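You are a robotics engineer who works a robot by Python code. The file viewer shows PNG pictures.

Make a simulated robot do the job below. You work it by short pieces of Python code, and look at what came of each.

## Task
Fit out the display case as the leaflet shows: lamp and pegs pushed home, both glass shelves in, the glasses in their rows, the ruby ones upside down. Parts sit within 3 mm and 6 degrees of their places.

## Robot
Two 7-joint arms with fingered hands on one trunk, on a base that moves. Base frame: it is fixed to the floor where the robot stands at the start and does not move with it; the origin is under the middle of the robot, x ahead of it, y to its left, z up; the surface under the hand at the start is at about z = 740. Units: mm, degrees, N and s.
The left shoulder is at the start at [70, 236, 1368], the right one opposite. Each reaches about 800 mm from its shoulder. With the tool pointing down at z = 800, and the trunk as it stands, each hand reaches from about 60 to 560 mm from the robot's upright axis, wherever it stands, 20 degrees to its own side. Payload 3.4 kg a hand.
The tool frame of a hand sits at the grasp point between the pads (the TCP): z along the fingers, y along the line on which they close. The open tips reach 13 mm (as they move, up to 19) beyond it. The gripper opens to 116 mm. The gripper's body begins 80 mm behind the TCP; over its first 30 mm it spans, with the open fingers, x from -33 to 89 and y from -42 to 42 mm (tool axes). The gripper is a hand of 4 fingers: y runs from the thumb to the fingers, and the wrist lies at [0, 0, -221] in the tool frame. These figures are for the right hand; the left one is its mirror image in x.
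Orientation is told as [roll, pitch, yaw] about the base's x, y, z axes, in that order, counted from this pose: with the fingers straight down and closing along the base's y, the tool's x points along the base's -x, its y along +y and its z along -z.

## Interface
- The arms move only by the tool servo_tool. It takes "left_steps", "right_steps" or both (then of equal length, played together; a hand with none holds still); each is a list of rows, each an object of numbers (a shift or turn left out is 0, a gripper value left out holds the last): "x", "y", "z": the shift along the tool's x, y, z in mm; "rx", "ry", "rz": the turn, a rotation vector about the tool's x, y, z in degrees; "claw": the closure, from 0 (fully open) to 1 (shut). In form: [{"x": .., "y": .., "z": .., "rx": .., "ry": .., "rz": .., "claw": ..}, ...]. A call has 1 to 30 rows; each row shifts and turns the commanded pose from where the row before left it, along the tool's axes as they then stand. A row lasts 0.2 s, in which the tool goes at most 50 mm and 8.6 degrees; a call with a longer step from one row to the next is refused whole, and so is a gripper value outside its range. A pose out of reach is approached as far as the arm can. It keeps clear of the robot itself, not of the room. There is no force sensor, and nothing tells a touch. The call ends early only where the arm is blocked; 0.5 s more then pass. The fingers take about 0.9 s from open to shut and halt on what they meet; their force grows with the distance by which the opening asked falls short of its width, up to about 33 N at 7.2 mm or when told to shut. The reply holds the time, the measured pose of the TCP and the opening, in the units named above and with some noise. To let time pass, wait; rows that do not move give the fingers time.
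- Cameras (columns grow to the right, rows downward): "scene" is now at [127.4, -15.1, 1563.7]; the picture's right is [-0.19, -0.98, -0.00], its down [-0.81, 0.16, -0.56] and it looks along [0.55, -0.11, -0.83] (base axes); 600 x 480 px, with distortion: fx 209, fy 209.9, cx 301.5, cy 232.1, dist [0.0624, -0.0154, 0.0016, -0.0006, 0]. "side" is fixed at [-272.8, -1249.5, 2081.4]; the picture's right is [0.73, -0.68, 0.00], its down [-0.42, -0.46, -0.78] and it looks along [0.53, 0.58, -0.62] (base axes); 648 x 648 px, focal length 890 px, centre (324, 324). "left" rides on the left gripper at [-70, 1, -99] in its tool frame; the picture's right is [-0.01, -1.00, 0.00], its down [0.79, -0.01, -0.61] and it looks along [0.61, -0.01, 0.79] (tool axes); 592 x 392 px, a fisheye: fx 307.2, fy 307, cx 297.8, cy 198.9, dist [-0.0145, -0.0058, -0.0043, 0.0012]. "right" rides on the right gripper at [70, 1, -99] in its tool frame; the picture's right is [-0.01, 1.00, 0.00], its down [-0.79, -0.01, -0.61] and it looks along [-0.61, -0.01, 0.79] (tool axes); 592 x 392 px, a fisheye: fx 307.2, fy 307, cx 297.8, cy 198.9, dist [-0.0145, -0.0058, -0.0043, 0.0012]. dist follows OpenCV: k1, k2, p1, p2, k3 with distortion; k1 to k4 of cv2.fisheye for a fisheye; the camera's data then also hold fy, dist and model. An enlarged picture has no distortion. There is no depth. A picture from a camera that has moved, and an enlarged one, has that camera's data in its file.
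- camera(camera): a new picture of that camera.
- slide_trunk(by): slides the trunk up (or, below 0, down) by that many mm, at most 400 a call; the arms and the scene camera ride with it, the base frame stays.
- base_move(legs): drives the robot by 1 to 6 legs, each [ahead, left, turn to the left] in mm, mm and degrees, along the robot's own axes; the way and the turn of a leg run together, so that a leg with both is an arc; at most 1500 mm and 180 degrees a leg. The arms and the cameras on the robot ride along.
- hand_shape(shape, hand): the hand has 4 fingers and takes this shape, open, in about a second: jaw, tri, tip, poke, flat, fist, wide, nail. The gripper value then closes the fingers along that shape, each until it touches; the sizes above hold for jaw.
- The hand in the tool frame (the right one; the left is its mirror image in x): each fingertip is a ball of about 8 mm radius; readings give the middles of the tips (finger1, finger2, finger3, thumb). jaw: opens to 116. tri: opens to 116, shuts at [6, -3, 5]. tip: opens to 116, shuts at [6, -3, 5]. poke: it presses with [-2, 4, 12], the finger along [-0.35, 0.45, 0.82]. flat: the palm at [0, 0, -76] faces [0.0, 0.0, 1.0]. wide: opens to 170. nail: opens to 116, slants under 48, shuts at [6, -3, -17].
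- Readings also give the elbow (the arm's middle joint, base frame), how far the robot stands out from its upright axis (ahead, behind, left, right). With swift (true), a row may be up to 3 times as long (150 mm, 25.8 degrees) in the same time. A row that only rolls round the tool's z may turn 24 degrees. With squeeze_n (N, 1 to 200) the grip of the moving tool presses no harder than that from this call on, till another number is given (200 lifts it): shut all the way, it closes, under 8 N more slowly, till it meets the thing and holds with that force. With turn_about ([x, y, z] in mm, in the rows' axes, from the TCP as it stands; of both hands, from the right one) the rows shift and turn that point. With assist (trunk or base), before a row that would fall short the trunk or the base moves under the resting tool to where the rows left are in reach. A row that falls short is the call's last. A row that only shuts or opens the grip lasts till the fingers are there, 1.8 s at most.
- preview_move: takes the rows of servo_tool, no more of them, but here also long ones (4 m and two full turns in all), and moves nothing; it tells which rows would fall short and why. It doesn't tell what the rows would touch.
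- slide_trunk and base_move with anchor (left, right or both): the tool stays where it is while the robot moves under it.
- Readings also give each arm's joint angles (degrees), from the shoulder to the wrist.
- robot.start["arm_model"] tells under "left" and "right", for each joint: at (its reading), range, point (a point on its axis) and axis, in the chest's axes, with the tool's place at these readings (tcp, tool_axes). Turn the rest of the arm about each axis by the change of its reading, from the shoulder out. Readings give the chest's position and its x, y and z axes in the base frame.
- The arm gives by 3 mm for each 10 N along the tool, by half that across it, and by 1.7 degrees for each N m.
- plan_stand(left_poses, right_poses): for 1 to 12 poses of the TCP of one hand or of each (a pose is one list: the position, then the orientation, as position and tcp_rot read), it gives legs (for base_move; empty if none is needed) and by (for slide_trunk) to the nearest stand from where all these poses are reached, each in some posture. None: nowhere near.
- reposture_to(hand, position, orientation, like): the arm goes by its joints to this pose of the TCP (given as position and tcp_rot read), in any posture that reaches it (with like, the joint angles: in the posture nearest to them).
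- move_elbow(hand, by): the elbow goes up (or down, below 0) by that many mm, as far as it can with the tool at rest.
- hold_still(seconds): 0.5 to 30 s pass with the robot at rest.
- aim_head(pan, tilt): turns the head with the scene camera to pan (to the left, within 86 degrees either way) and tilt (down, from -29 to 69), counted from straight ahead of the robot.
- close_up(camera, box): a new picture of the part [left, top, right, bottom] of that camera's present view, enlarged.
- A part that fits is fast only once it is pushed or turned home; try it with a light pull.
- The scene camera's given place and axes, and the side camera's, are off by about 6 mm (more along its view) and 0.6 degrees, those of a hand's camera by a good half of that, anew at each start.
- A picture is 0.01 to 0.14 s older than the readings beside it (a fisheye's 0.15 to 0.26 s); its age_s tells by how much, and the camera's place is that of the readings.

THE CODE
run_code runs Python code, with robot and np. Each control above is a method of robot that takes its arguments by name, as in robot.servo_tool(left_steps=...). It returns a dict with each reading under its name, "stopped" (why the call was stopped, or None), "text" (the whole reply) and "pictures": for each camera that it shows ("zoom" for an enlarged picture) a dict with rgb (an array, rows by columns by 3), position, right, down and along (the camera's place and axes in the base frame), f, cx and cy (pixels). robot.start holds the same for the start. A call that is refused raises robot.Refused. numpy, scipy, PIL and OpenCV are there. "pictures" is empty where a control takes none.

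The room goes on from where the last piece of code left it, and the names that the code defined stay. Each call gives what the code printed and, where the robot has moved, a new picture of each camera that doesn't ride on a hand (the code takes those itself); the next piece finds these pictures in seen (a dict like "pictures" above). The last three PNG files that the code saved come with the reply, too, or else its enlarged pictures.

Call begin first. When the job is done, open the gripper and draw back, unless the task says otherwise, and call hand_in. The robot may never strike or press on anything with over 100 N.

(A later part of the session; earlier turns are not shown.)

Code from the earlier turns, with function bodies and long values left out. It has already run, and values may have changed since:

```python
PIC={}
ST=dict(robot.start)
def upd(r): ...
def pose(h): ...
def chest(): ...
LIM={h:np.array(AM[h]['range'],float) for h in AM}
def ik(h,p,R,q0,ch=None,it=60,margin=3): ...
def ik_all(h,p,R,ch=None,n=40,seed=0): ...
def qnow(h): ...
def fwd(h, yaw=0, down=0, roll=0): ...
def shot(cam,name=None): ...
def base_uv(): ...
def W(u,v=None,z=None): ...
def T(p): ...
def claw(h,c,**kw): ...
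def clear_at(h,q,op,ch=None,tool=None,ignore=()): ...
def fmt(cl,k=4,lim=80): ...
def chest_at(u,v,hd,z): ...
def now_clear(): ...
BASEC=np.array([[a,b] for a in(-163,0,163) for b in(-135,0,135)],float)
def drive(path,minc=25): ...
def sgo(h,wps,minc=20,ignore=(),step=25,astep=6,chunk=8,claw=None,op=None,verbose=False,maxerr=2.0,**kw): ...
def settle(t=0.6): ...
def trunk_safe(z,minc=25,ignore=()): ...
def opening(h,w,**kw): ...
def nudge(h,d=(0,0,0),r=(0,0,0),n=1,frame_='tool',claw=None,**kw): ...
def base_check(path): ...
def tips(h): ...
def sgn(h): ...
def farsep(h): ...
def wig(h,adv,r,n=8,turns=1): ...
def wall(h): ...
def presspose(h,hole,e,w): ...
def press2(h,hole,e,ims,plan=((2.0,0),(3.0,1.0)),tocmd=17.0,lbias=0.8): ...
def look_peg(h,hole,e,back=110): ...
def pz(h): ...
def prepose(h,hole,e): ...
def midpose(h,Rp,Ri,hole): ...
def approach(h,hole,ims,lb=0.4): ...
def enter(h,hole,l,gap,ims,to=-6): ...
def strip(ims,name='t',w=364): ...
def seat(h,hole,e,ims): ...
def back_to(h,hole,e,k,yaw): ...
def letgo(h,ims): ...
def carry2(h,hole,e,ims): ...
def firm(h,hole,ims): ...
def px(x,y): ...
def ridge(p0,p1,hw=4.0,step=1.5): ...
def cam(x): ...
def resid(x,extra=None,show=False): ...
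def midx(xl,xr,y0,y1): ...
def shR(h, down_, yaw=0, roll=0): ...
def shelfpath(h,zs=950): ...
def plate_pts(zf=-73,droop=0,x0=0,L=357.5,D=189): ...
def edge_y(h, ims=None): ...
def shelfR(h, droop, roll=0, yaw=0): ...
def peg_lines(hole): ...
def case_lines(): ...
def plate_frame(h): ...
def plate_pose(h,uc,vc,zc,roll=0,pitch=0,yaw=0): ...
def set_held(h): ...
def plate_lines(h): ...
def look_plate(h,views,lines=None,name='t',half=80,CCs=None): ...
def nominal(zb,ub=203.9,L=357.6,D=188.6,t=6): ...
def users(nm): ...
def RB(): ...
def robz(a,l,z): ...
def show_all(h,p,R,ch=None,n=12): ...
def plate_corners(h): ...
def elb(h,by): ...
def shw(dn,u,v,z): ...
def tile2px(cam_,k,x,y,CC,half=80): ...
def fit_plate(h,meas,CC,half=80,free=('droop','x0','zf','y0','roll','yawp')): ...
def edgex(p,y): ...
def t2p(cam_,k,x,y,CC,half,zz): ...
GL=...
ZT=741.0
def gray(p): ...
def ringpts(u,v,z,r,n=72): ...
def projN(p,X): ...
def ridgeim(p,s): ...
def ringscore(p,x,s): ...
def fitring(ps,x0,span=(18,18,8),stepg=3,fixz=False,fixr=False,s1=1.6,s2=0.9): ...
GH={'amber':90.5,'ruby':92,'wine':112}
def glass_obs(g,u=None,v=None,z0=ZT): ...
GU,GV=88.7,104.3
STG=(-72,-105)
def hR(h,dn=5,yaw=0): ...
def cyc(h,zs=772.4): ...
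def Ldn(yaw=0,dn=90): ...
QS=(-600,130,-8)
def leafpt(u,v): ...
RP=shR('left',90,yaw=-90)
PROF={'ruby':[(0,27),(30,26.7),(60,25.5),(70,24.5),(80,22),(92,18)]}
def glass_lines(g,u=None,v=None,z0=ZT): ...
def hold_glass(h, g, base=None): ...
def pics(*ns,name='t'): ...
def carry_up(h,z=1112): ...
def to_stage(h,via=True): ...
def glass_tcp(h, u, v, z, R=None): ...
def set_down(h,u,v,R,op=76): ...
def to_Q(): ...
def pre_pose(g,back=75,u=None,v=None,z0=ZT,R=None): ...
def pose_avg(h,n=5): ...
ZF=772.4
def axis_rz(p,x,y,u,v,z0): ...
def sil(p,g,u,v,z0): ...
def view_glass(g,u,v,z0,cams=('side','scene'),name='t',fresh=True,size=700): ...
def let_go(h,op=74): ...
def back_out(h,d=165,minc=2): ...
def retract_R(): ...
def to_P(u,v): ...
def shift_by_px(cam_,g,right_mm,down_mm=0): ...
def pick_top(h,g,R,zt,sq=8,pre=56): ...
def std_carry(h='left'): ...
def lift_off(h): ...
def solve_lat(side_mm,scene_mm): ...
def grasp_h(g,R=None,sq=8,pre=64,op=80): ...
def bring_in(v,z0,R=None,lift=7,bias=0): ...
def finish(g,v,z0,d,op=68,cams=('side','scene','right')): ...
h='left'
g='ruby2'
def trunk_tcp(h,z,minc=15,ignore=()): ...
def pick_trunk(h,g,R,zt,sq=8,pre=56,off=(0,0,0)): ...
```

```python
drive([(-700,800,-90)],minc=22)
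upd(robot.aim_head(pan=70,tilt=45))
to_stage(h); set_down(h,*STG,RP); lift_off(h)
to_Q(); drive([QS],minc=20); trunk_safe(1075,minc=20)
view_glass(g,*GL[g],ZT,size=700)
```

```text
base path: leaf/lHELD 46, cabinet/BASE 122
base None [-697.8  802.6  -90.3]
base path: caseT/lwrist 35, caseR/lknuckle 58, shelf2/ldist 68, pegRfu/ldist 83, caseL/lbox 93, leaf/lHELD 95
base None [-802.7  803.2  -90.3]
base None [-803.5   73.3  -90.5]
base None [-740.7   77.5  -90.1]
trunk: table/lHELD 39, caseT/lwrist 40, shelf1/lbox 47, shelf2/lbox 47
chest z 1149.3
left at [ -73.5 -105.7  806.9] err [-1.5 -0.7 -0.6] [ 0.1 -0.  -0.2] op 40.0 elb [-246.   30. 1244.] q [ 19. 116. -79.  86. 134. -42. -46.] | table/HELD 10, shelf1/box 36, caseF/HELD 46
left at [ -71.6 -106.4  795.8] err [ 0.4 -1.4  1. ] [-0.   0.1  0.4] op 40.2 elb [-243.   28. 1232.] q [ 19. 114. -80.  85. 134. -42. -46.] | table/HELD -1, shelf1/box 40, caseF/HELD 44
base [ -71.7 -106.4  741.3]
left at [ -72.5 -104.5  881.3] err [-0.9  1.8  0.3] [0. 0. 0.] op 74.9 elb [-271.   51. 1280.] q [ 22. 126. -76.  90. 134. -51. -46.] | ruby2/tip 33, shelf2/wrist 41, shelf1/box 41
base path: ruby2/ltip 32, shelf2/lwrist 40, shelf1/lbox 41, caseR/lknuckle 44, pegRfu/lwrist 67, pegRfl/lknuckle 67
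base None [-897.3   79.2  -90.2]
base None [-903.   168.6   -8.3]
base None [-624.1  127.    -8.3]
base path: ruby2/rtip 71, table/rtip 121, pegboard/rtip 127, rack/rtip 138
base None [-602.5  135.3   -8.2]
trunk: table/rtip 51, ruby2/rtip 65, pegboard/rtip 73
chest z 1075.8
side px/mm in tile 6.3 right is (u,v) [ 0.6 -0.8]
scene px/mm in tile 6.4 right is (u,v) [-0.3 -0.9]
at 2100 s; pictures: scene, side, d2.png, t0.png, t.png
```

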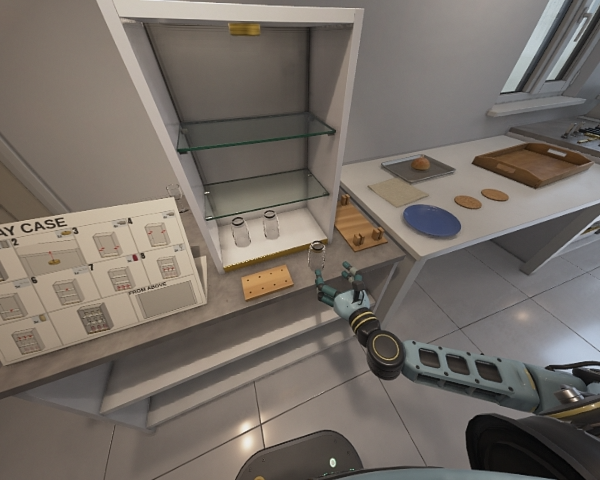

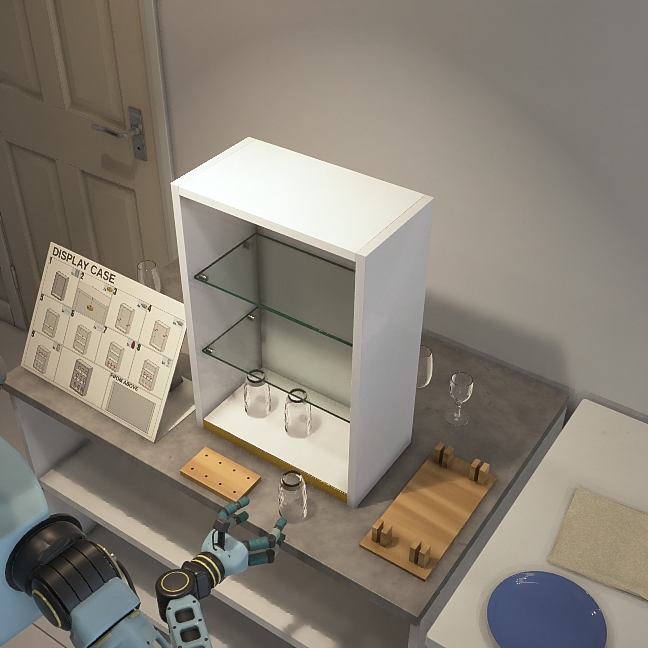

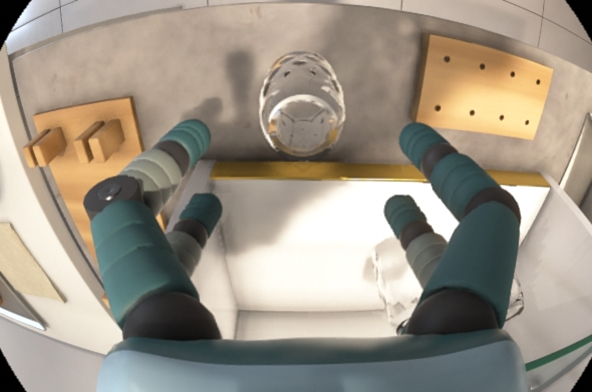

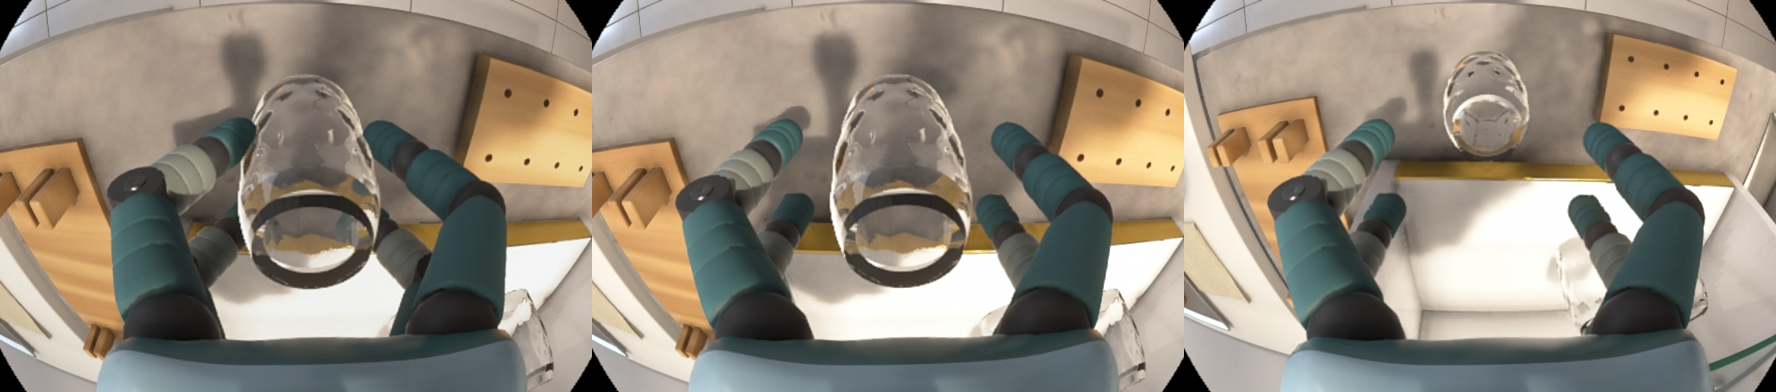

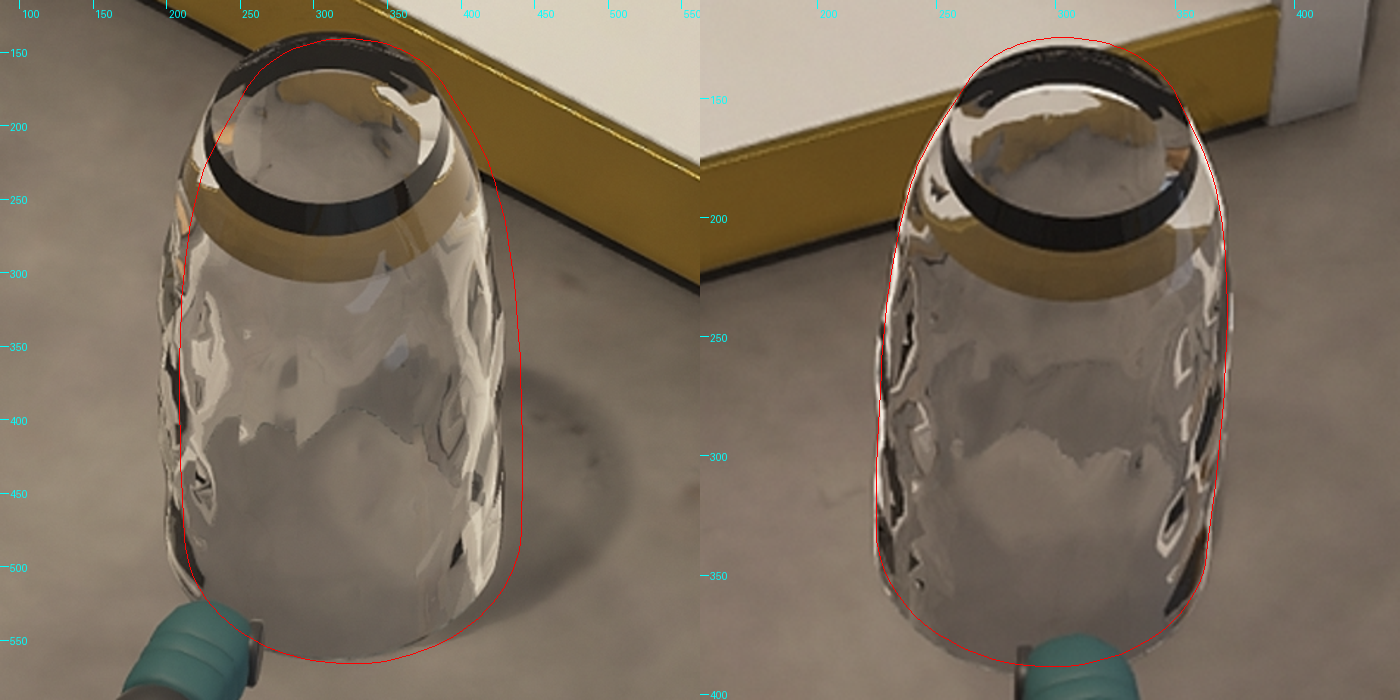

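```python
GL[g]=list(np.array(GL[g])+solve_lat(-3.0,0)); glass_obs(g); print(GL[g])
h='right'; grasp_h(g); b=bring_in(-GV,ZF)
pics('r2','r3','r4',name='t0'); view_glass(g,GU,-GV,b[2],size=880)
```

```text
[np.float64(-75.13152211834748), np.float64(-105.07118507995133)]
right at [-149.  -104.   787.7] err [-0.4  1.1 -1.7] [ 0.  -0.3  0.2] op 80.1 elb [-567. -320.  899.] q [  4.  54. -54. 123. 122.  50.  10.] | table/tip 18, ruby2/tip 44, pegboard/tip 46
right at [ -77.5 -105.8  790.4] err [ 1.1 -0.7  1. ] [0.1 0.2 0. ] op 80.1 elb [-526. -301.  881.] q [ 15.  46. -53. 112. 131.  43.   3.] | table/tip 20, pegboard/knuckle 36
[ -77.6 -105.7  790.3] [[18.5, 30.6, 5.1], [-19.7, 32.9, 3.6], [-19.0, -32.0, 4.5], [18.7, -31.4, 4.3]] 47.0
{'g': 'ruby2', 'b': array([-48.6,  -0.3,   8.6]), 'ax': array([ 1. , -0. , -0.1])}
right at [ -77.3 -105.8  804.4] err [ 0.3 -0.1  0.1] [-0.1 -0.   0.1] op 47.0 elb [-526. -304.  886.] q [ 15.  47. -53. 114. 134.  44.   1.] | table/HELD 13, caseF/HELD 47, pegboard/knuckle 48
right at [ -77.4 -105.6  833.7] err [ 0.1 -0.1 -0. ] [-0.2 -0.2  0.1] op 47.0 elb [-521. -314.  895.] q [ 17.  49. -52. 119. 140.  46.  -4.] | table/HELD 42, caseF/HELD 50
right at [  84.5 -103.8  828.4] err [-1.8  0.9 -0.3] [-0.   0.4 -0. ] op 47.0 elb [-410. -240.  890.] q [ 39.  26. -53.  78. 147.  30.  -8.] | caseF/HELD 7, caseR/knuckle 14, shelf1/cam 22
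model base [  86.6 -103.5  778.9]
side px/mm in tile 7.8 right is (u,v) [ 0.6 -0.8]
scene px/mm in tile 7.5 right is (u,v) [-0.3 -0.9]
at 2115 s; pictures: scene, side, r4.png, t0.png, t.png
```

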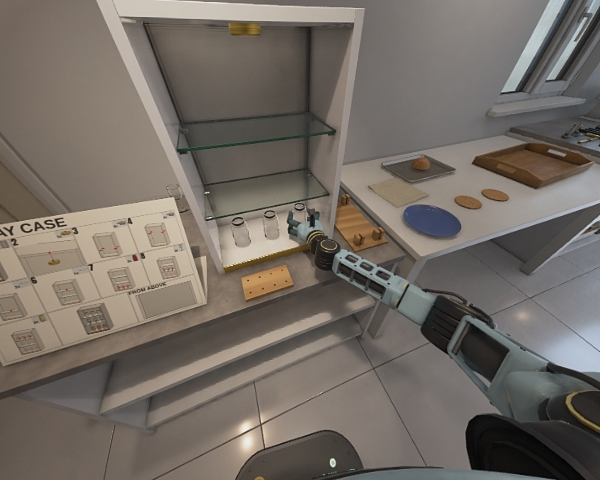

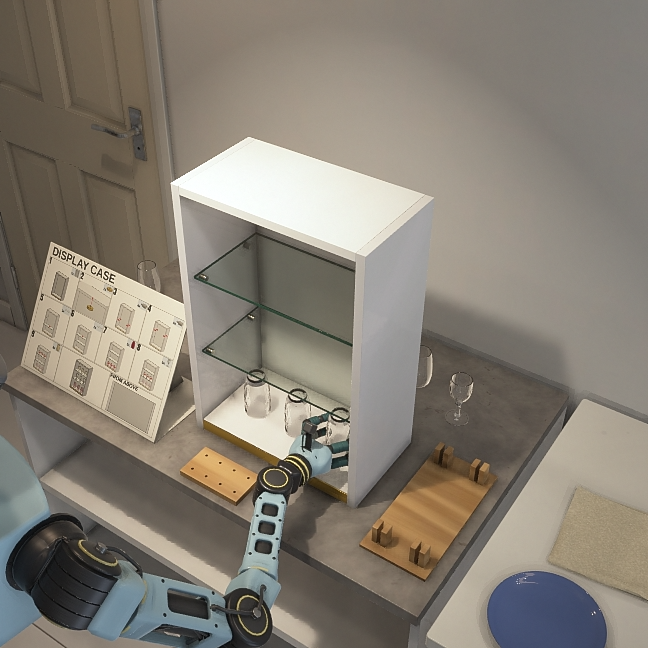

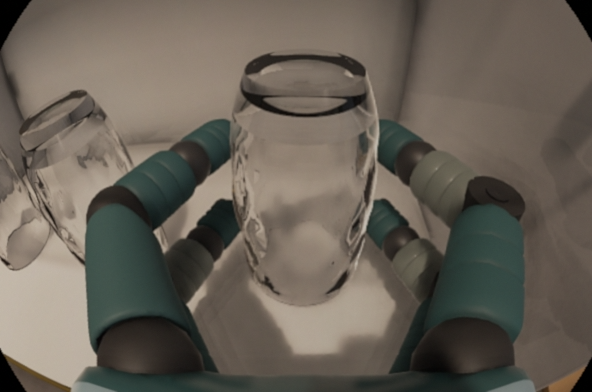

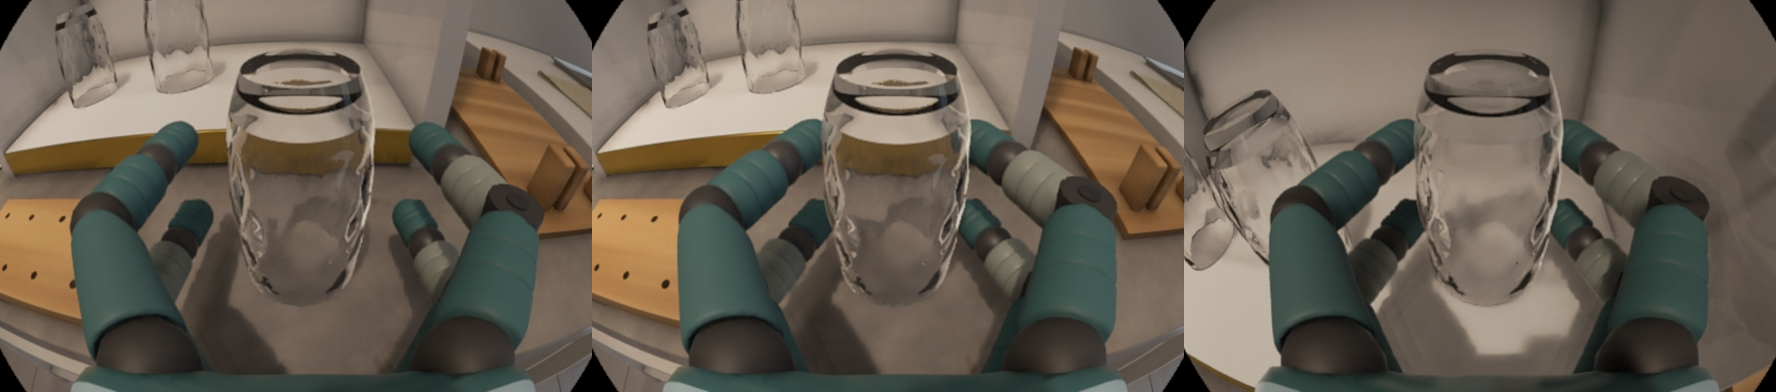

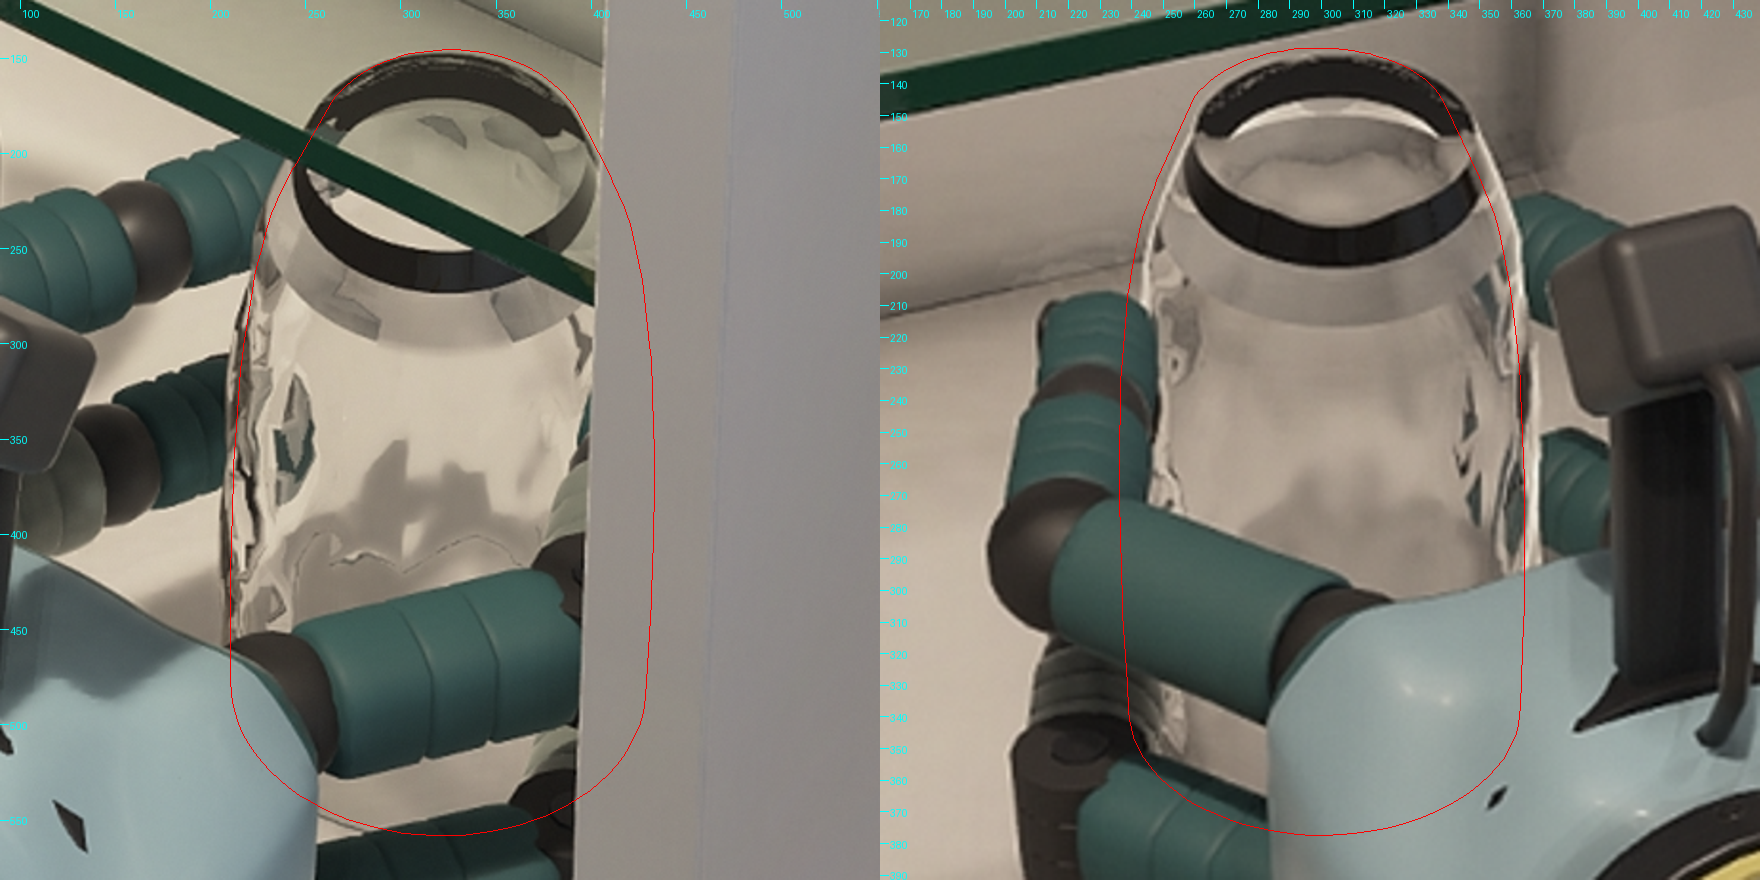

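```python
d=solve_lat(-0.75,1.45); print(d)
print(nudge(h,(-d[0],-d[1],-5),frame_='case',n=3)); settle(0.5)
view_glass(g,GU,-GV,ZF+1.5,size=700)
```

```text
[-2.3 -0.7]
[ 4.5 -1.8 -4.9]
side px/mm in tile 6.2 right is (u,v) [ 0.6 -0.8]
scene px/mm in tile 6.0 right is (u,v) [-0.3 -0.9]
at 2116 s; pictures: scene, side, t.png
```

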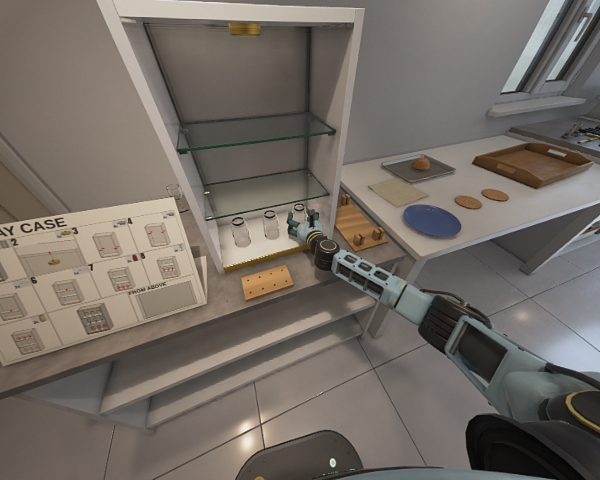

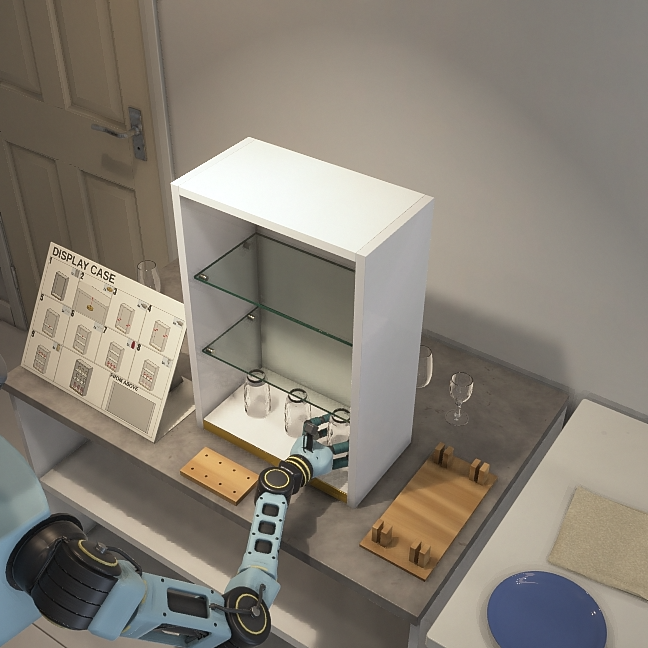

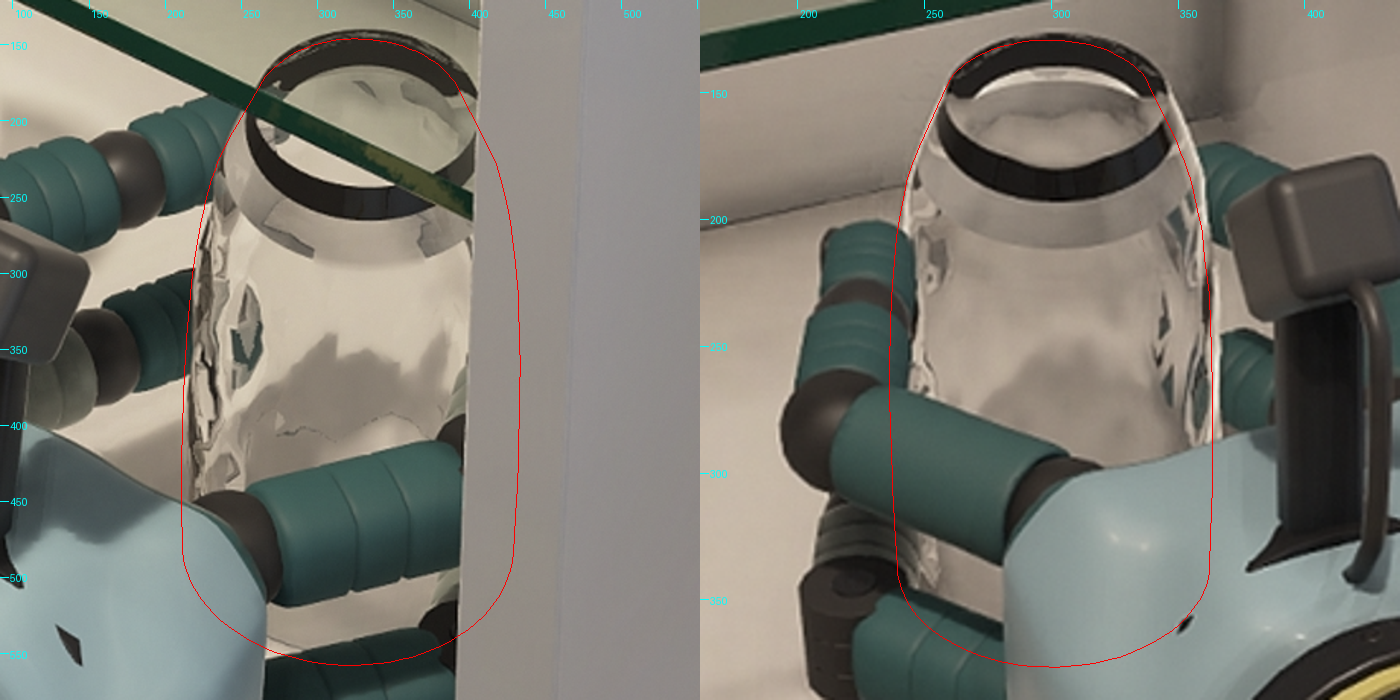

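```python
d=solve_lat(1.1,0.9); print(d)
finish(g,-GV,ZF,(-d[0],-d[1],-2.8))
```

```text
[ 0.3 -1.1]
[-1.4  1.4 -3.1]
left table/tip 165, tsideL/tip 184
right caseR/knuckle 10, caseF/box 13, ruby1/dist 19, shelf1/cam 26
right at [ -76.4 -102.3  827.3] err [1.2 1.6 1.1] [-0.  -0.1 -0.1] op 67.1 elb [-524. -305.  889.] q [ 17.  48. -52. 118. 140.  46.  -4.] | table/box 57
side px/mm in tile 5.3 right is (u,v) [ 0.6 -0.8]
scene px/mm in tile 5.2 right is (u,v) [-0.3 -0.9]
right px/mm in tile 4.4 right is (u,v) [ 0. -1.]
at 2125 s; pictures: scene, side, r7.png, t0.png, t.png
```

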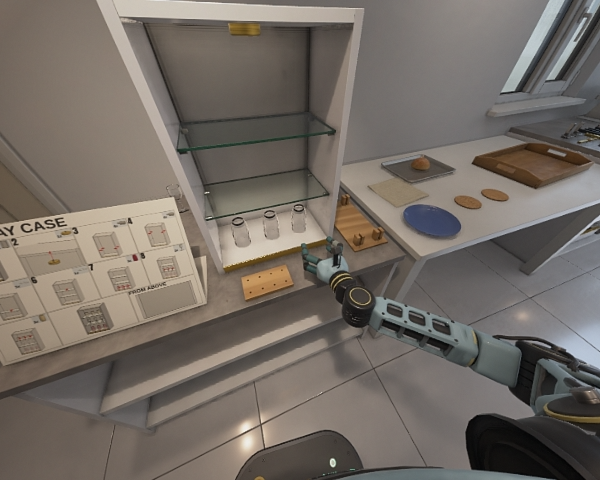

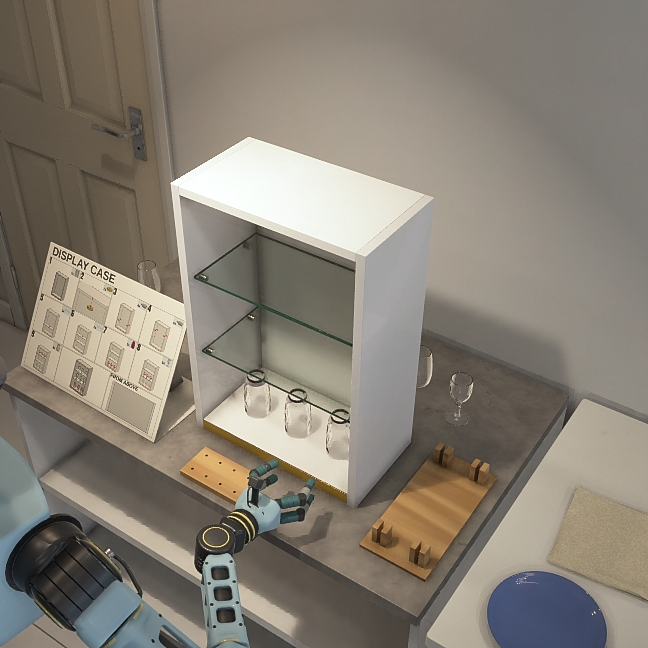

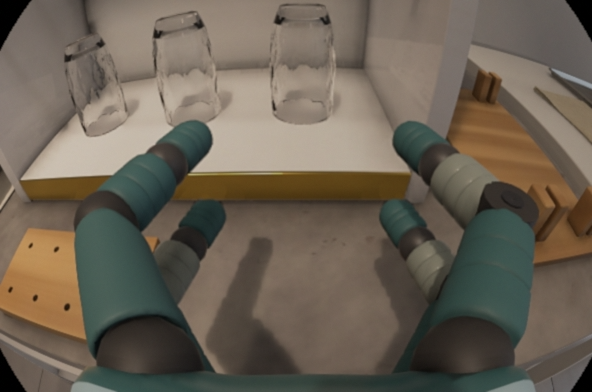

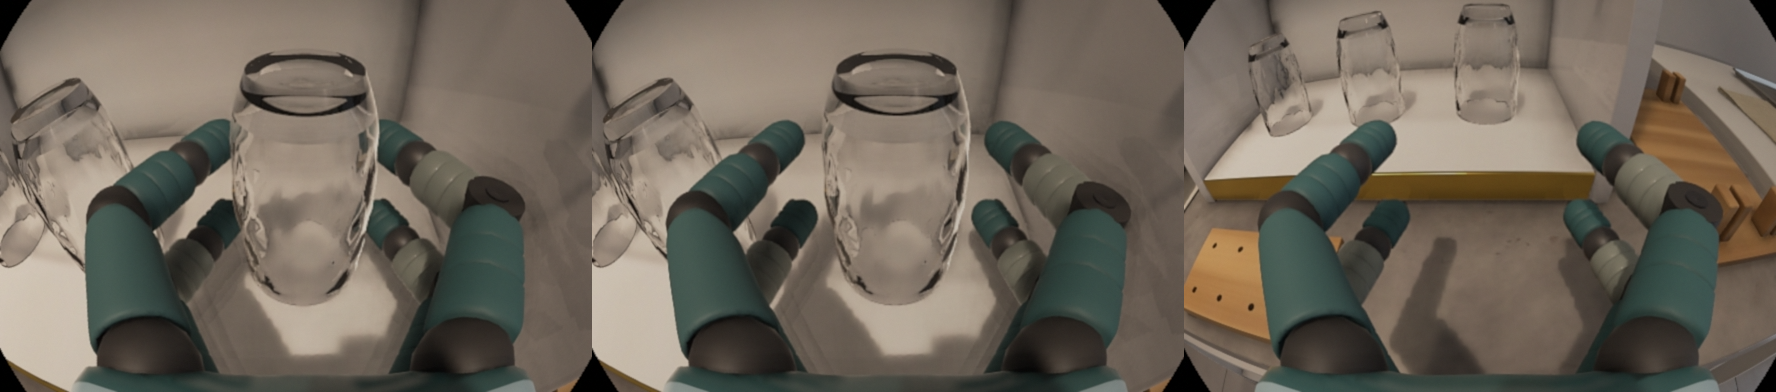

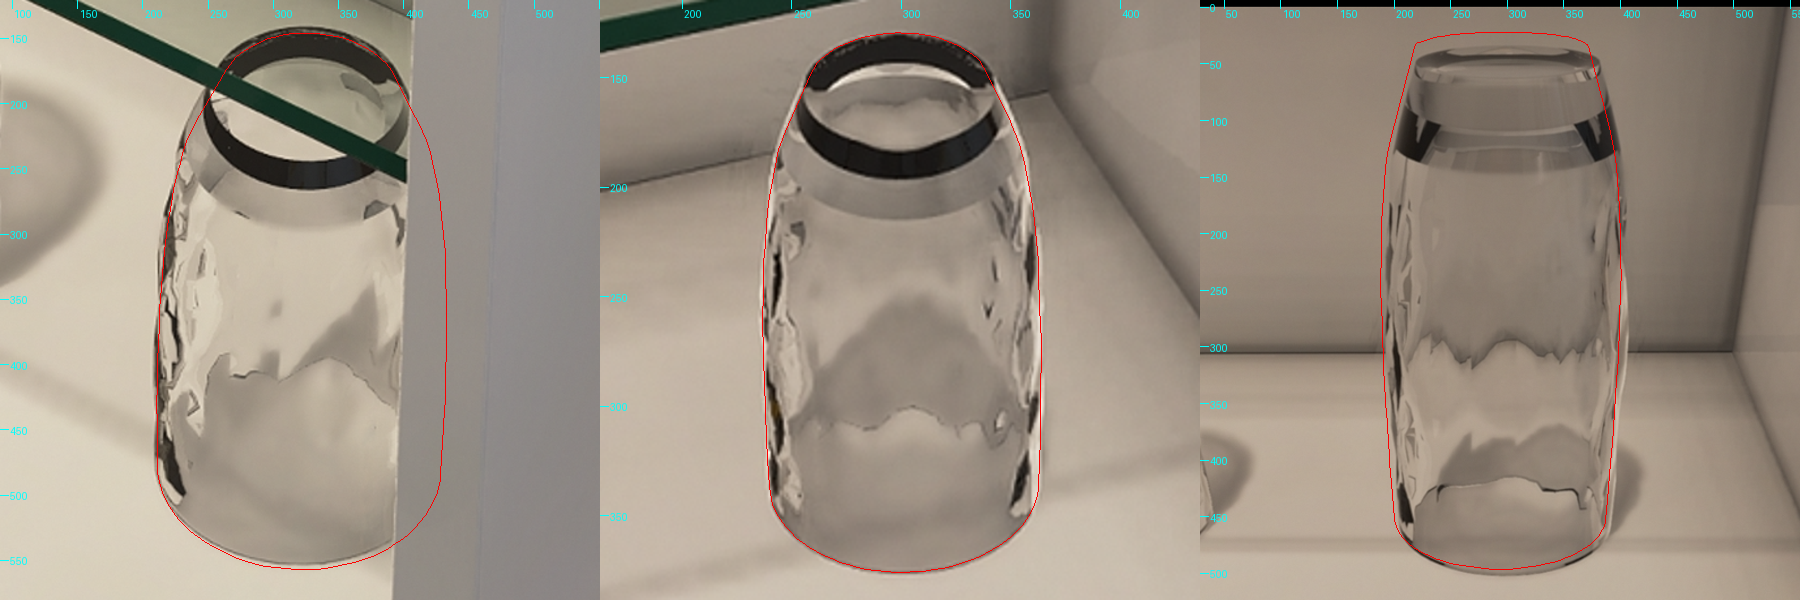

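```python
retract_R()
a=PIC['zs']
for l,r_o in zip([(333,310),(324,345),(321,380),(323,415),(333,447),(355,473)],[(491,325),(490,360),(486,395),(477,430),(460,460),(435,479)]): print(np.round(axis_rz(a,*l,*GL['wine2'],ZT),1),np.round(axis_rz(a,*r_o,*GL['wine2'],ZT),1))
for r_o in [(193,125),(197,170),(199,220),(197,270),(190,315),(175,350)]: print('amber',np.round(axis_rz(a,*r_o,*GL['amberC'],ZT),1))
h='left'; g='wine2'; print(qnow(h))
for b4 in [(-432,-300,-90,1150),(-432,-350,-90,1150),(-432,-250,-90,1150),(-432,-300,-90,1200)]:
    ch_=chest_at(*b4); print(b4)
    for x in ik_all(h,W(*GL[g],825),RP,ch_)[:14]:
        q=x[0] if isinstance(x,tuple) else x
        if q[5]<0 and q[1]>20: print('  ',q.round(0),fmt(clear_at(h,q,70,ch_,None,(g,))))
```

```text
right at [-171.5 -106.1  815.6] err [-1.5 -1.1 -1.6] [ 0.3 -0.1  0.1] op 67.1 elb [-578. -334.  920.] q [  2.  59. -53. 131. 125.  53.   7.] | table/tip 53
[ 22.2 111.5] [-22.9 114.4]
[23.5 97.7] [-24.1 101.2]
[23.1 84.2] [-24.4  87.7]
[21.2 70.7] [-23.4  73.7]
[17.1 58.8] [-19.8  61. ]
[ 9.8 49.7] [-13.4  52.1]
amber [-23.3  91.4]
amber [-25.9  73.9]
amber [-28.2  54.2]
amber [-29.2  34. ]
amber [-28.6  15.4]
amber [-25.2   0.2]
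[ 22.3 126.  -75.7  90.3 134.3 -50.6 -46.4]
(-432, -300, -90, 1150)
   [ 166.   83.   63.   44. -134.  -64. -119.] caseR/forearm 39, caseB/forearm 39, amberC/dist 45, shelf2/forearm 67
   [ 112.   84.  102.   44. -118.  -68. -122.] caseR/forearm 43, caseB/forearm 43, amberC/dist 45, shelf1/cam 68
   [  21.  101. -135.   44. -153.  -60. -113.] caseR/forearm 33, caseB/forearm 34, amberC/dist 45, shelf2/forearm 57
   [-59.  50.  84.  44.  64. -88. -84.] caseR/elbow -31, caseB/forearm -9, pegRfu/elbow 0, shelf2/elbow 9
   [137. 130. -84.  44.  39. -96. -90.] caseR/elbow -8, caseB/forearm 1, pegRfu/elbow 37, amberC/dist 45
   [ 137.   84.   84.   44. -125.  -66. -121.] caseR/forearm 41, caseB/forearm 42, amberC/dist 45, shelf1/cam 68
   [-57.  50.  86.  44.  60. -89. -85.] caseR/elbow -29, caseB/forearm -8, pegRfu/elbow 6, shelf2/elbow 15
(-432, -350, -90, 1150)
   [ 158.   95.   41.   33. -104.  -75. -124.] caseR/cam 44, caseB/cam 44, amberC/dist 45, shelf1/cam 68
   [ 115.   94.   97.   33. -116.  -72. -123.] caseR/forearm 43, caseB/forearm 44, amberC/dist 45, shelf1/cam 68
   [  81.  118. -140.   33.  144.  -67.  -99.] caseR/forearm 19, caseB/forearm 20, pegRbu/forearm 45, amberC/dist 45
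   [-59.  52.  91.  33.  58. -87. -95.] caseR/forearm 14, caseB/forearm 14, amberC/dist 45, pegRfu/elbow 47
   [ 133.  127.  -74.   33.   34.  -92. -100.] caseR/forearm 21, caseB/forearm 21, amberC/dist 45, pegRbu/forearm 62
   [ 144.   94.   60.   33. -109.  -74. -123.] caseR/cam 44, caseB/cam 44, amberC/dist 45, shelf1/cam 68
(-432, -250, -90, 1150)
   [ 145.   77.   89.   50. -138.  -61. -114.] caseR/forearm 34, caseB/forearm 34, amberC/dist 45, shelf2/forearm 57
   [ 110.   76.  107.   50. -119.  -66. -119.] caseR/forearm 39, caseB/forearm 39, amberC/dist 45, shelf2/forearm 68
   [   1.  104. -109.   50. -159.  -57. -107.] caseR/forearm 22, caseB/forearm 22, shelf2/forearm 44, amberC/dist 45
   [-61.  52.  78.  50.  69. -87. -76.] caseR/elbow -76, pegRfu/elbow -30, caseB/forearm -28, shelf2/elbow -18
   [136. 130. -94.  50.  47. -95. -81.] caseR/elbow -55, caseB/forearm -19, pegRfu/elbow 9, shelf2/elbow 21
   [ 129.   77.   97.   50. -129.  -63. -117.] caseR/forearm 36, caseB/forearm 36, amberC/dist 45, shelf2/forearm 62
(-432, -300, -90, 1200)
   [ 152.   92.   77.   35. -132.  -63. -116.] caseR/forearm 35, caseB/forearm 36, amberC/dist 45, shelf2/forearm 61
   [ 107.   93.  128.   35. -139.  -61. -115.] caseR/forearm 34, caseB/forearm 34, amberC/dist 45, shelf2/forearm 58
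   [ -51.   88.  -77.   35. -135.  -62. -115.] caseR/forearm 35, caseB/forearm 35, amberC/dist 45, shelf2/forearm 60
   [   7.   87. -144.   35. -126.  -64. -117.] caseR/forearm 37, caseB/forearm 37, amberC/dist 45, shelf2/forearm 63
   [-55.  53.  73.  35.  69. -80. -88.] caseR/elbow -14, caseB/forearm -1, pegRfu/elbow 4, shelf2/elbow 7
   [148. 129. -81.  35.  25. -89. -96.] caseR/forearm 12, caseB/forearm 12, pegRfu/elbow 41, amberC/dist 45
   [ 123.  127. -109.   35.   72.  -79.  -87.] caseR/elbow -15, caseB/forearm -2, pegRfu/elbow 3, shelf2/elbow 5
   [ 147.   92.   83.   35. -133.  -63. -116.] caseR/forearm 35, caseB/forearm 35, amberC/dist 45, shelf2/forearm 61
at 2126 s; pictures: scene, side
```

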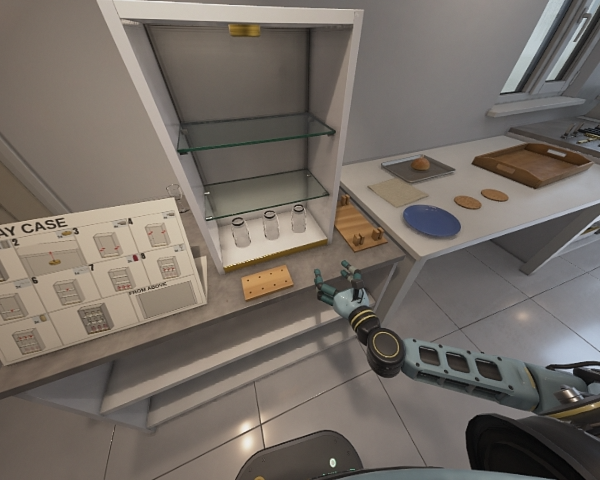

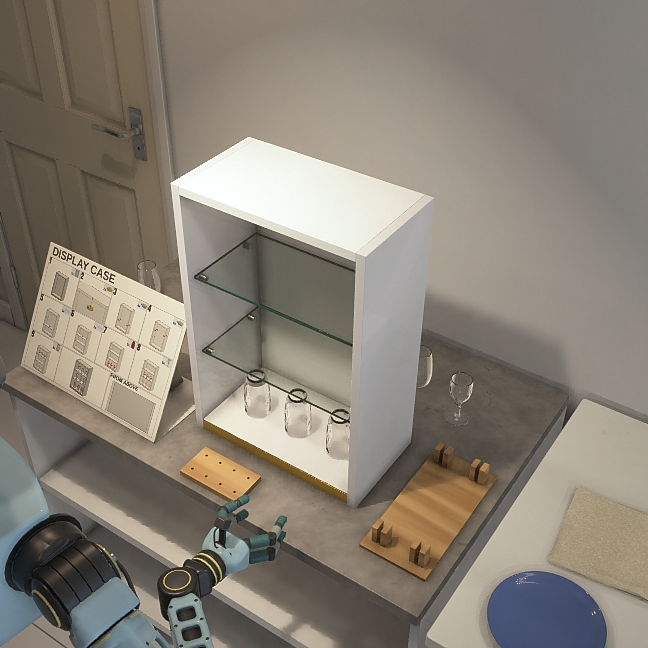

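```python
PROF['wine']=[(0,24),(2,24),(51,11.6),(60,18.5),(72,22.3),(86,23.8),(100,23.8),(112.5,21.7)]
PROF['amber']=[(0,22),(4,25.5),(15,28),(34,28.6),(54,27.6),(74,25.3),(90.5,21.9)]
GH['wine']=112.5
import time,itertools
def base_clear(u,v,hd):
    c,s=np.cos(np.radians(hd)),np.sin(np.radians(hd)); pts=np.array([u,v])+BASEC@np.array([[c,s],[-s,c]]); out=1e9
    for lo,hi in (((-140,-418),(562,674)),((-165,-2000),(562,-445)),((552,-2000),(700,690)),((570,690),(700,1900)),((-2000,1280),(-355,1900))):
        d=np.maximum(np.maximum(np.array(lo)-pts,pts-np.array(hi)),0); out=min(out,np.linalg.norm(d,axis=1).min()-100)
    return out
def search(h,g,zt,bases,czs,taus,phis,rolls,seeds,ign=(),top=6):
    res=[]; t0=time.time()
    for b3 in bases:
        if base_clear(*b3)<28: continue
        for cz in czs:
            ch_=chest_at(*b3,cz); sh=ch_[0]+ch_[1]@np.array([66,-236*sgn(h),0])
            for tau in taus:
                for ph in phis:
                    for rl in rolls:
                        R_=fwd(h,yaw=ph,down=90-tau,roll=rl); p_=W(*GL[g],zt)-R_[:,2]*4
                        if np.linalg.norm(p_-R_[:,2]*221-sh)>572: continue
                        for si,s0 in enumerate(seeds):
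                            q,e=ik(h,p_,R_,np.array(s0,float),ch_,it=30)
                            if e>0.5: continue
                            m=np.minimum(q-LIM[h][:,0],LIM[h][:,1]-q).min()
                            cl=clear_at(h,q,70,ch_,(p_,R_),(g,)+tuple(ign)); c=min(v[0] for k,v in cl.items() if not(k=='table' and v[1] in('tip','dist')))
                            res.append((min(c,45)+min(m,20)*0.7-tau*0.5,b3,cz,tau,ph,rl,q.round(0),round(m),fmt(cl,3)))
    res.sort(key=lambda x:-x[0]); print(g,len(res),round(time.time()-t0,1),'s')
    for r_o in res[:top]: print('  ',round(r_o[0]),*r_o[1:])
    return res
print(sgn('left'))
SEEDL=[[-30,50,50,60,55,-80,-45],[19,115,-79,70,134,-45,-46]]
r=search('left','wine2',825,[(-432,v,hd) for v in(-300,-380,-460) for hd in(-90,)]+[(-462,v,-80) for v in(-380,-460)],[1130,1200],[0,12,24],[15,45],[180],SEEDL)
```

```text
-1
wine2 80 0.5 s
   47 (-432, -300, -90) 1130 24 45 180 [  14.  121. -105.   79.  142.  -26.  -21.] 22 caseR/knuckle 50, caseB/knuckle 51, table/tip 66
   47 (-462, -380, -80) 1130 24 45 180 [ 14. 116. -97.  69. 139. -31. -27.] 25 caseR/knuckle 50, caseB/knuckle 51, table/tip 66
   47 (-462, -380, -80) 1200 24 45 180 [  15.  104. -102.   61.  142.  -26.  -26.] 22 caseR/knuckle 50, caseB/knuckle 51, table/tip 66
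   46 (-432, -300, -90) 1200 24 45 180 [  16.  109. -110.   72.  145.  -21.  -20.] 19 caseR/knuckle 50, caseB/knuckle 51, table/tip 66
   45 (-462, -460, -80) 1130 12 45 180 [-57.  57.  88.  35.  51. -80. -52.] 9 caseR/forearm 46, caseB/forearm 46, table/tip 70
   44 (-462, -460, -80) 1200 24 45 180 [-51.  45.  73.  50.  43. -67. -38.] 15 caseR/knuckle 50, caseB/knuckle 51, table/tip 66
at 2126 s; pictures: none, as the robot has not moved
```

```python
BR=[(-432,v,-90) for v in(-300,-340,-380,-420,-460)]+[(-455,v,-80) for v in(-340,-380,-420,-460,-500)]
r=search('left','wine2',825,BR,[1100,1150],[0,8,15],[30,60,90],[180],SEEDL,top=8)
r=search('left','amberC',800,BR,[1030,1100],[25,32,40,50],[30,45,60,75],[180,0],SEEDL,ign=('wine2',),top=8)
BL=[(u,v,hd) for hd,v in((-120,1012),(-135,1015),(-150,1002),(-165,976),(-180,940)) for u in (100,160,220)]+[(u,968,-90) for u in(0,60,120)]
r=search('left','wine1',825,BL,[1130,1200],[0,10],[-90],[180,90],SEEDL,top=8)
r=search('left','amberB',800,BL,[1080,1150],[0,10,20,30],[-90,-75,-105],[180],SEEDL,ign=('wine1',),top=8)
r=search('left','wine3',825,BL,[1050,1120],[20,27,35,45,60],[-90,-75,-105,-120],[180,0],SEEDL,ign=('wine1',),top=10)
```

```text
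wine2 213 1.8 s
   48 (-455, -420, -80) 1100 15 90 180 [-51.  64.  86.  34.  40. -93.  -3.] 15 caseR/knuckle 62, caseB/knuckle 62, table/tip 69
   48 (-455, -380, -80) 1100 15 60 180 [ 20. 115. -99.  58. 149. -49. -26.] 15 caseR/forearm 55, caseB/forearm 55, table/tip 69
   48 (-455, -340, -80) 1100 15 90 180 [  6. 108. -84.  46. 150. -63.   6.] 14 caseR/elbow 47, caseB/forearm 58, table/tip 69
   48 (-432, -380, -90) 1150 8 90 180 [-57.  52.  94.  33.  45. -88.  -5.] 9 caseR/forearm 45, caseB/forearm 46, amberC/tip 70
   47 (-455, -340, -80) 1150 15 90 180 [  6. 100. -85.  41. 150. -60.   6.] 14 caseR/elbow 50, caseB/forearm 59, table/tip 69
   46 (-455, -460, -80) 1150 15 60 180 [-53.  54.  83.  39.  46. -80. -33.] 13 caseR/forearm 58, caseB/forearm 58, table/tip 69
   46 (-455, -380, -80) 1150 15 60 180 [  22.  108. -104.   54.  152.  -45.  -27.] 12 caseR/forearm 57, caseB/forearm 57, table/tip 69
   45 (-432, -380, -90) 1150 15 90 180 [-55.  50.  89.  40.  41. -89.   0.] 11 caseR/elbow 54, caseB/forearm 61, table/tip 69
amberC 328 8.0 s
   34 (-432, -300, -90) 1030 50 60 180 [  -7.  112. -108.   65.  138.  -26.    4.] 26 table/tip 34, caseR/forearm 49, caseB/forearm 49
   34 (-432, -300, -90) 1100 50 60 180 [ -16.  100. -102.   58.  138.  -24.   10.] 26 table/tip 34, caseR/forearm 50, caseB/forearm 50
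   34 (-432, -340, -90) 1030 50 60 180 [   4.  110. -122.   61.  143.  -24.   -4.] 21 table/tip 34, caseR/forearm 52, caseB/forearm 52
   34 (-455, -340, -80) 1030 50 75 180 [-16. 100. -78.  34. 127. -56.   5.] 32 table/tip 34, caseR/forearm 54, caseB/forearm 54
   34 (-455, -380, -80) 1030 50 60 180 [ -8. 109. -98.  54. 132. -30.  -1.] 32 table/tip 34, caseR/forearm 47, caseB/forearm 48
   34 (-455, -380, -80) 1100 50 60 180 [-16.  97. -91.  45. 130. -29.   5.] 34 table/tip 34, caseR/forearm 46, caseB/forearm 46
   34 (-455, -420, -80) 1030 50 60 180 [   6.  105. -115.   47.  140.  -28.  -10.] 24 table/tip 34, caseR/forearm 50, caseB/forearm 50
   32 (-432, -300, -90) 1030 50 75 180 [  -3.  103. -111.   45.  147.  -47.    4.] 17 table/tip 34, caseR/forearm 68, caseB/forearm 68
wine1 224 2.6 s
   59 (100, 1012, -120) 1130 0 -90 180 [ 38.  62. -19.  53.  59. -94. -84.] 21 wall/elbow 56, table/tip 74
   59 (100, 1012, -120) 1130 0 -90 180 [ 39.  63. -21.  53.  61. -94. -84.] 21 wall/elbow 54, table/tip 74
   59 (100, 1012, -120) 1200 0 -90 180 [ 36.  55. -16.  44.  54. -86. -89.] 29 wall/knuckle 66, table/tip 74
   59 (100, 1012, -120) 1200 0 -90 180 [ 39.  59. -28.  44.  63. -83. -87.] 32 wall/knuckle 66, table/tip 74
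   59 (100, 1012, -120) 1200 0 -90 90 [ 35.  52.  -6.  44.  44. -89.  -1.] 26 table/tip 74, wall/box 76
   59 (100, 1012, -120) 1200 0 -90 90 [ 38.  58. -23.  44.  59. -85.   2.] 30 wall/elbow 73, table/tip 74
   59 (100, 1015, -135) 1130 0 -90 180 [-27.  70.  41.  61.  68. -92. -86.] 23 wall/elbow 65, table/tip 74
   59 (100, 1015, -135) 1130 0 -90 180 [ 22. 101. -57.  61. 117. -66. -87.] 46 wall/knuckle 66, table/tip 74
amberB 375 3.5 s
   40 (220, 976, -165) 1080 0 -90 180 [-40.  73.  65.  34.  63. -92. -86.] 23 caseL/knuckle 26, caseB/knuckle 26, wine3/knuckle 46
   40 (220, 976, -165) 1080 0 -90 180 [ 32. 100. -85.  34. 141. -72. -90.] 23 caseL/knuckle 26, caseB/knuckle 26, wine3/knuckle 46
   37 (220, 976, -165) 1080 0 -105 180 [ -41.   73.   65.   34.   64.  -91. -100.] 24 caseB/knuckle 23, caseL/knuckle 25, wine3/knuckle 33
   37 (220, 976, -165) 1080 0 -105 180 [  34.  100.  -86.   34.  140.  -72. -105.] 24 caseB/knuckle 23, caseL/knuckle 25, wine3/knuckle 33
   37 (220, 976, -165) 1080 0 -75 180 [-40.  73.  65.  34.  63. -92. -71.] 23 caseB/knuckle 23, caseL/knuckle 23, caseF/tip 45
   37 (220, 976, -165) 1080 0 -75 180 [ 29. 100. -84.  34. 143. -71. -75.] 21 caseB/knuckle 23, caseL/knuckle 23, caseF/tip 45
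   35 (160, 1002, -150) 1080 10 -90 180 [ -3.  80.  11.  40.  75. -78. -81.] 37 caseB/knuckle 26, caseL/knuckle 26, table/tip 45
   35 (160, 1002, -150) 1080 10 -90 180 [ 22.  90. -38.  40. 100. -70. -81.] 38 caseB/knuckle 26, caseL/knuckle 26, table/tip 45
wine3 362 5.1 s
   33 (160, 976, -165) 1050 35 -75 0 [-26.  66.  93.  37.  21. -67.  94.] 35 amberB/prox 37, leaf/upper 41, caseL/forearm 57
   33 (220, 976, -165) 1050 35 -75 0 [-16.  62.  81.  48.  17. -72. 103.] 43 amberB/prox 37, caseL/wrist 60, caseB/wrist 60
   33 (220, 976, -165) 1120 35 -75 0 [-11.  58.  76.  42.  15. -63. 102.] 40 amberB/prox 37, caseL/wrist 60, caseB/wrist 60
   24 (220, 976, -165) 1120 35 -75 0 [  6. 100. -85.  42. 157. -25. 105.] 7 amberB/prox 37, caseL/forearm 59, caseB/forearm 59
   22 (220, 976, -165) 1050 35 -90 180 [ 46. 111. -98.  46. 140. -34. -92.] 24 amberB/knuckle 25, table/tip 63, caseB/knuckle 76
   22 (220, 976, -165) 1050 35 -90 0 [-23.  62.  87.  46.  30. -71.  84.] 43 amberB/knuckle 25, table/tip 63, caseB/knuckle 76
   22 (220, 976, -165) 1120 35 -90 180 [-40.  62.  70.  39.  56. -54. -90.] 26 amberB/knuckle 25, table/tip 63, caseB/knuckle 76
   22 (220, 976, -165) 1120 35 -90 0 [-19.  59.  81.  39.  31. -61.  82.] 37 amberB/knuckle 25, table/tip 63, caseB/knuckle 76
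   22 (220, 940, -180) 1120 35 -90 0 [-42.  46. 113.  42.  33. -63.  74.] 24 amberB/knuckle 25, table/tip 63, leaf/upper 69
   21 (220, 976, -165) 1050 35 -75 0 [  3. 111. -83.  48. 161. -29. 103.] 3 amberB/prox 37, caseL/forearm 59, caseB/forearm 59
at 2126 s; pictures: none, as the robot has not moved
```

```python
h='left'; g='wine2'; BP=(-455,-380,-80)
drive([(-760,QS[1]+30,QS[2])],minc=20)
trunk_safe(1230,minc=30)
upd(robot.aim_head(pan=70,tilt=40))
drive([(-900,100,-30),(-950,-380,-80)],minc=20)
RW=fwd(h,yaw=60,down=75,roll=180)
def rel(p,R,b3,cz):
    # the pose (p,R) planned for stand b3/chest cz, carried to where the robot stands now
    c0,C0=chest_at(*b3,cz); b=base_uv(); c1,C1=chest_at(*b,chest()[0][2]); M=C1@C0.T
    return c1+M@(p-c0),M@R
p1,R1=rel(W(GL[g][0]-10,GL[g][1]-75,825),RW,BP,1100)
sgo(h,[(p1,R1)],minc=40,verbose=True); opening(h,72)
print(base_check([(-600,-380,-80),BP]))
```

```text
base path: table/rtip 54, pegboard/rtip 72, rack/rtip 119
base None [-764.2  156.7   -8.5]
trunk: 
chest z 1231.5
base path: 
base None [-896.6  105.8  -29.7]
base None [-952.1 -385.7  -80.5]
  sim [-169.9 -331.1  954.5] ikerr 0.0 dq 4 [ 10. 117. -82.  66. 141. -49. -12.] elb [-458. -359. 1327.] | 
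left at [-168.9 -328.9  954.9] err [1.1 2.2 0.4] [0.1 0.3 0.1] op 74.8 elb [-460. -360. 1327.] q [ 11. 117. -83.  66. 140. -49. -13.] | 
base path: table2/BASE 29, caseR/ldist 70, caseB/ldist 70, caseT/lelbow 78, table/BASE 82, pegRbl/ltip 88
28.74630038364228
at 2143 s; pictures: scene, side
```

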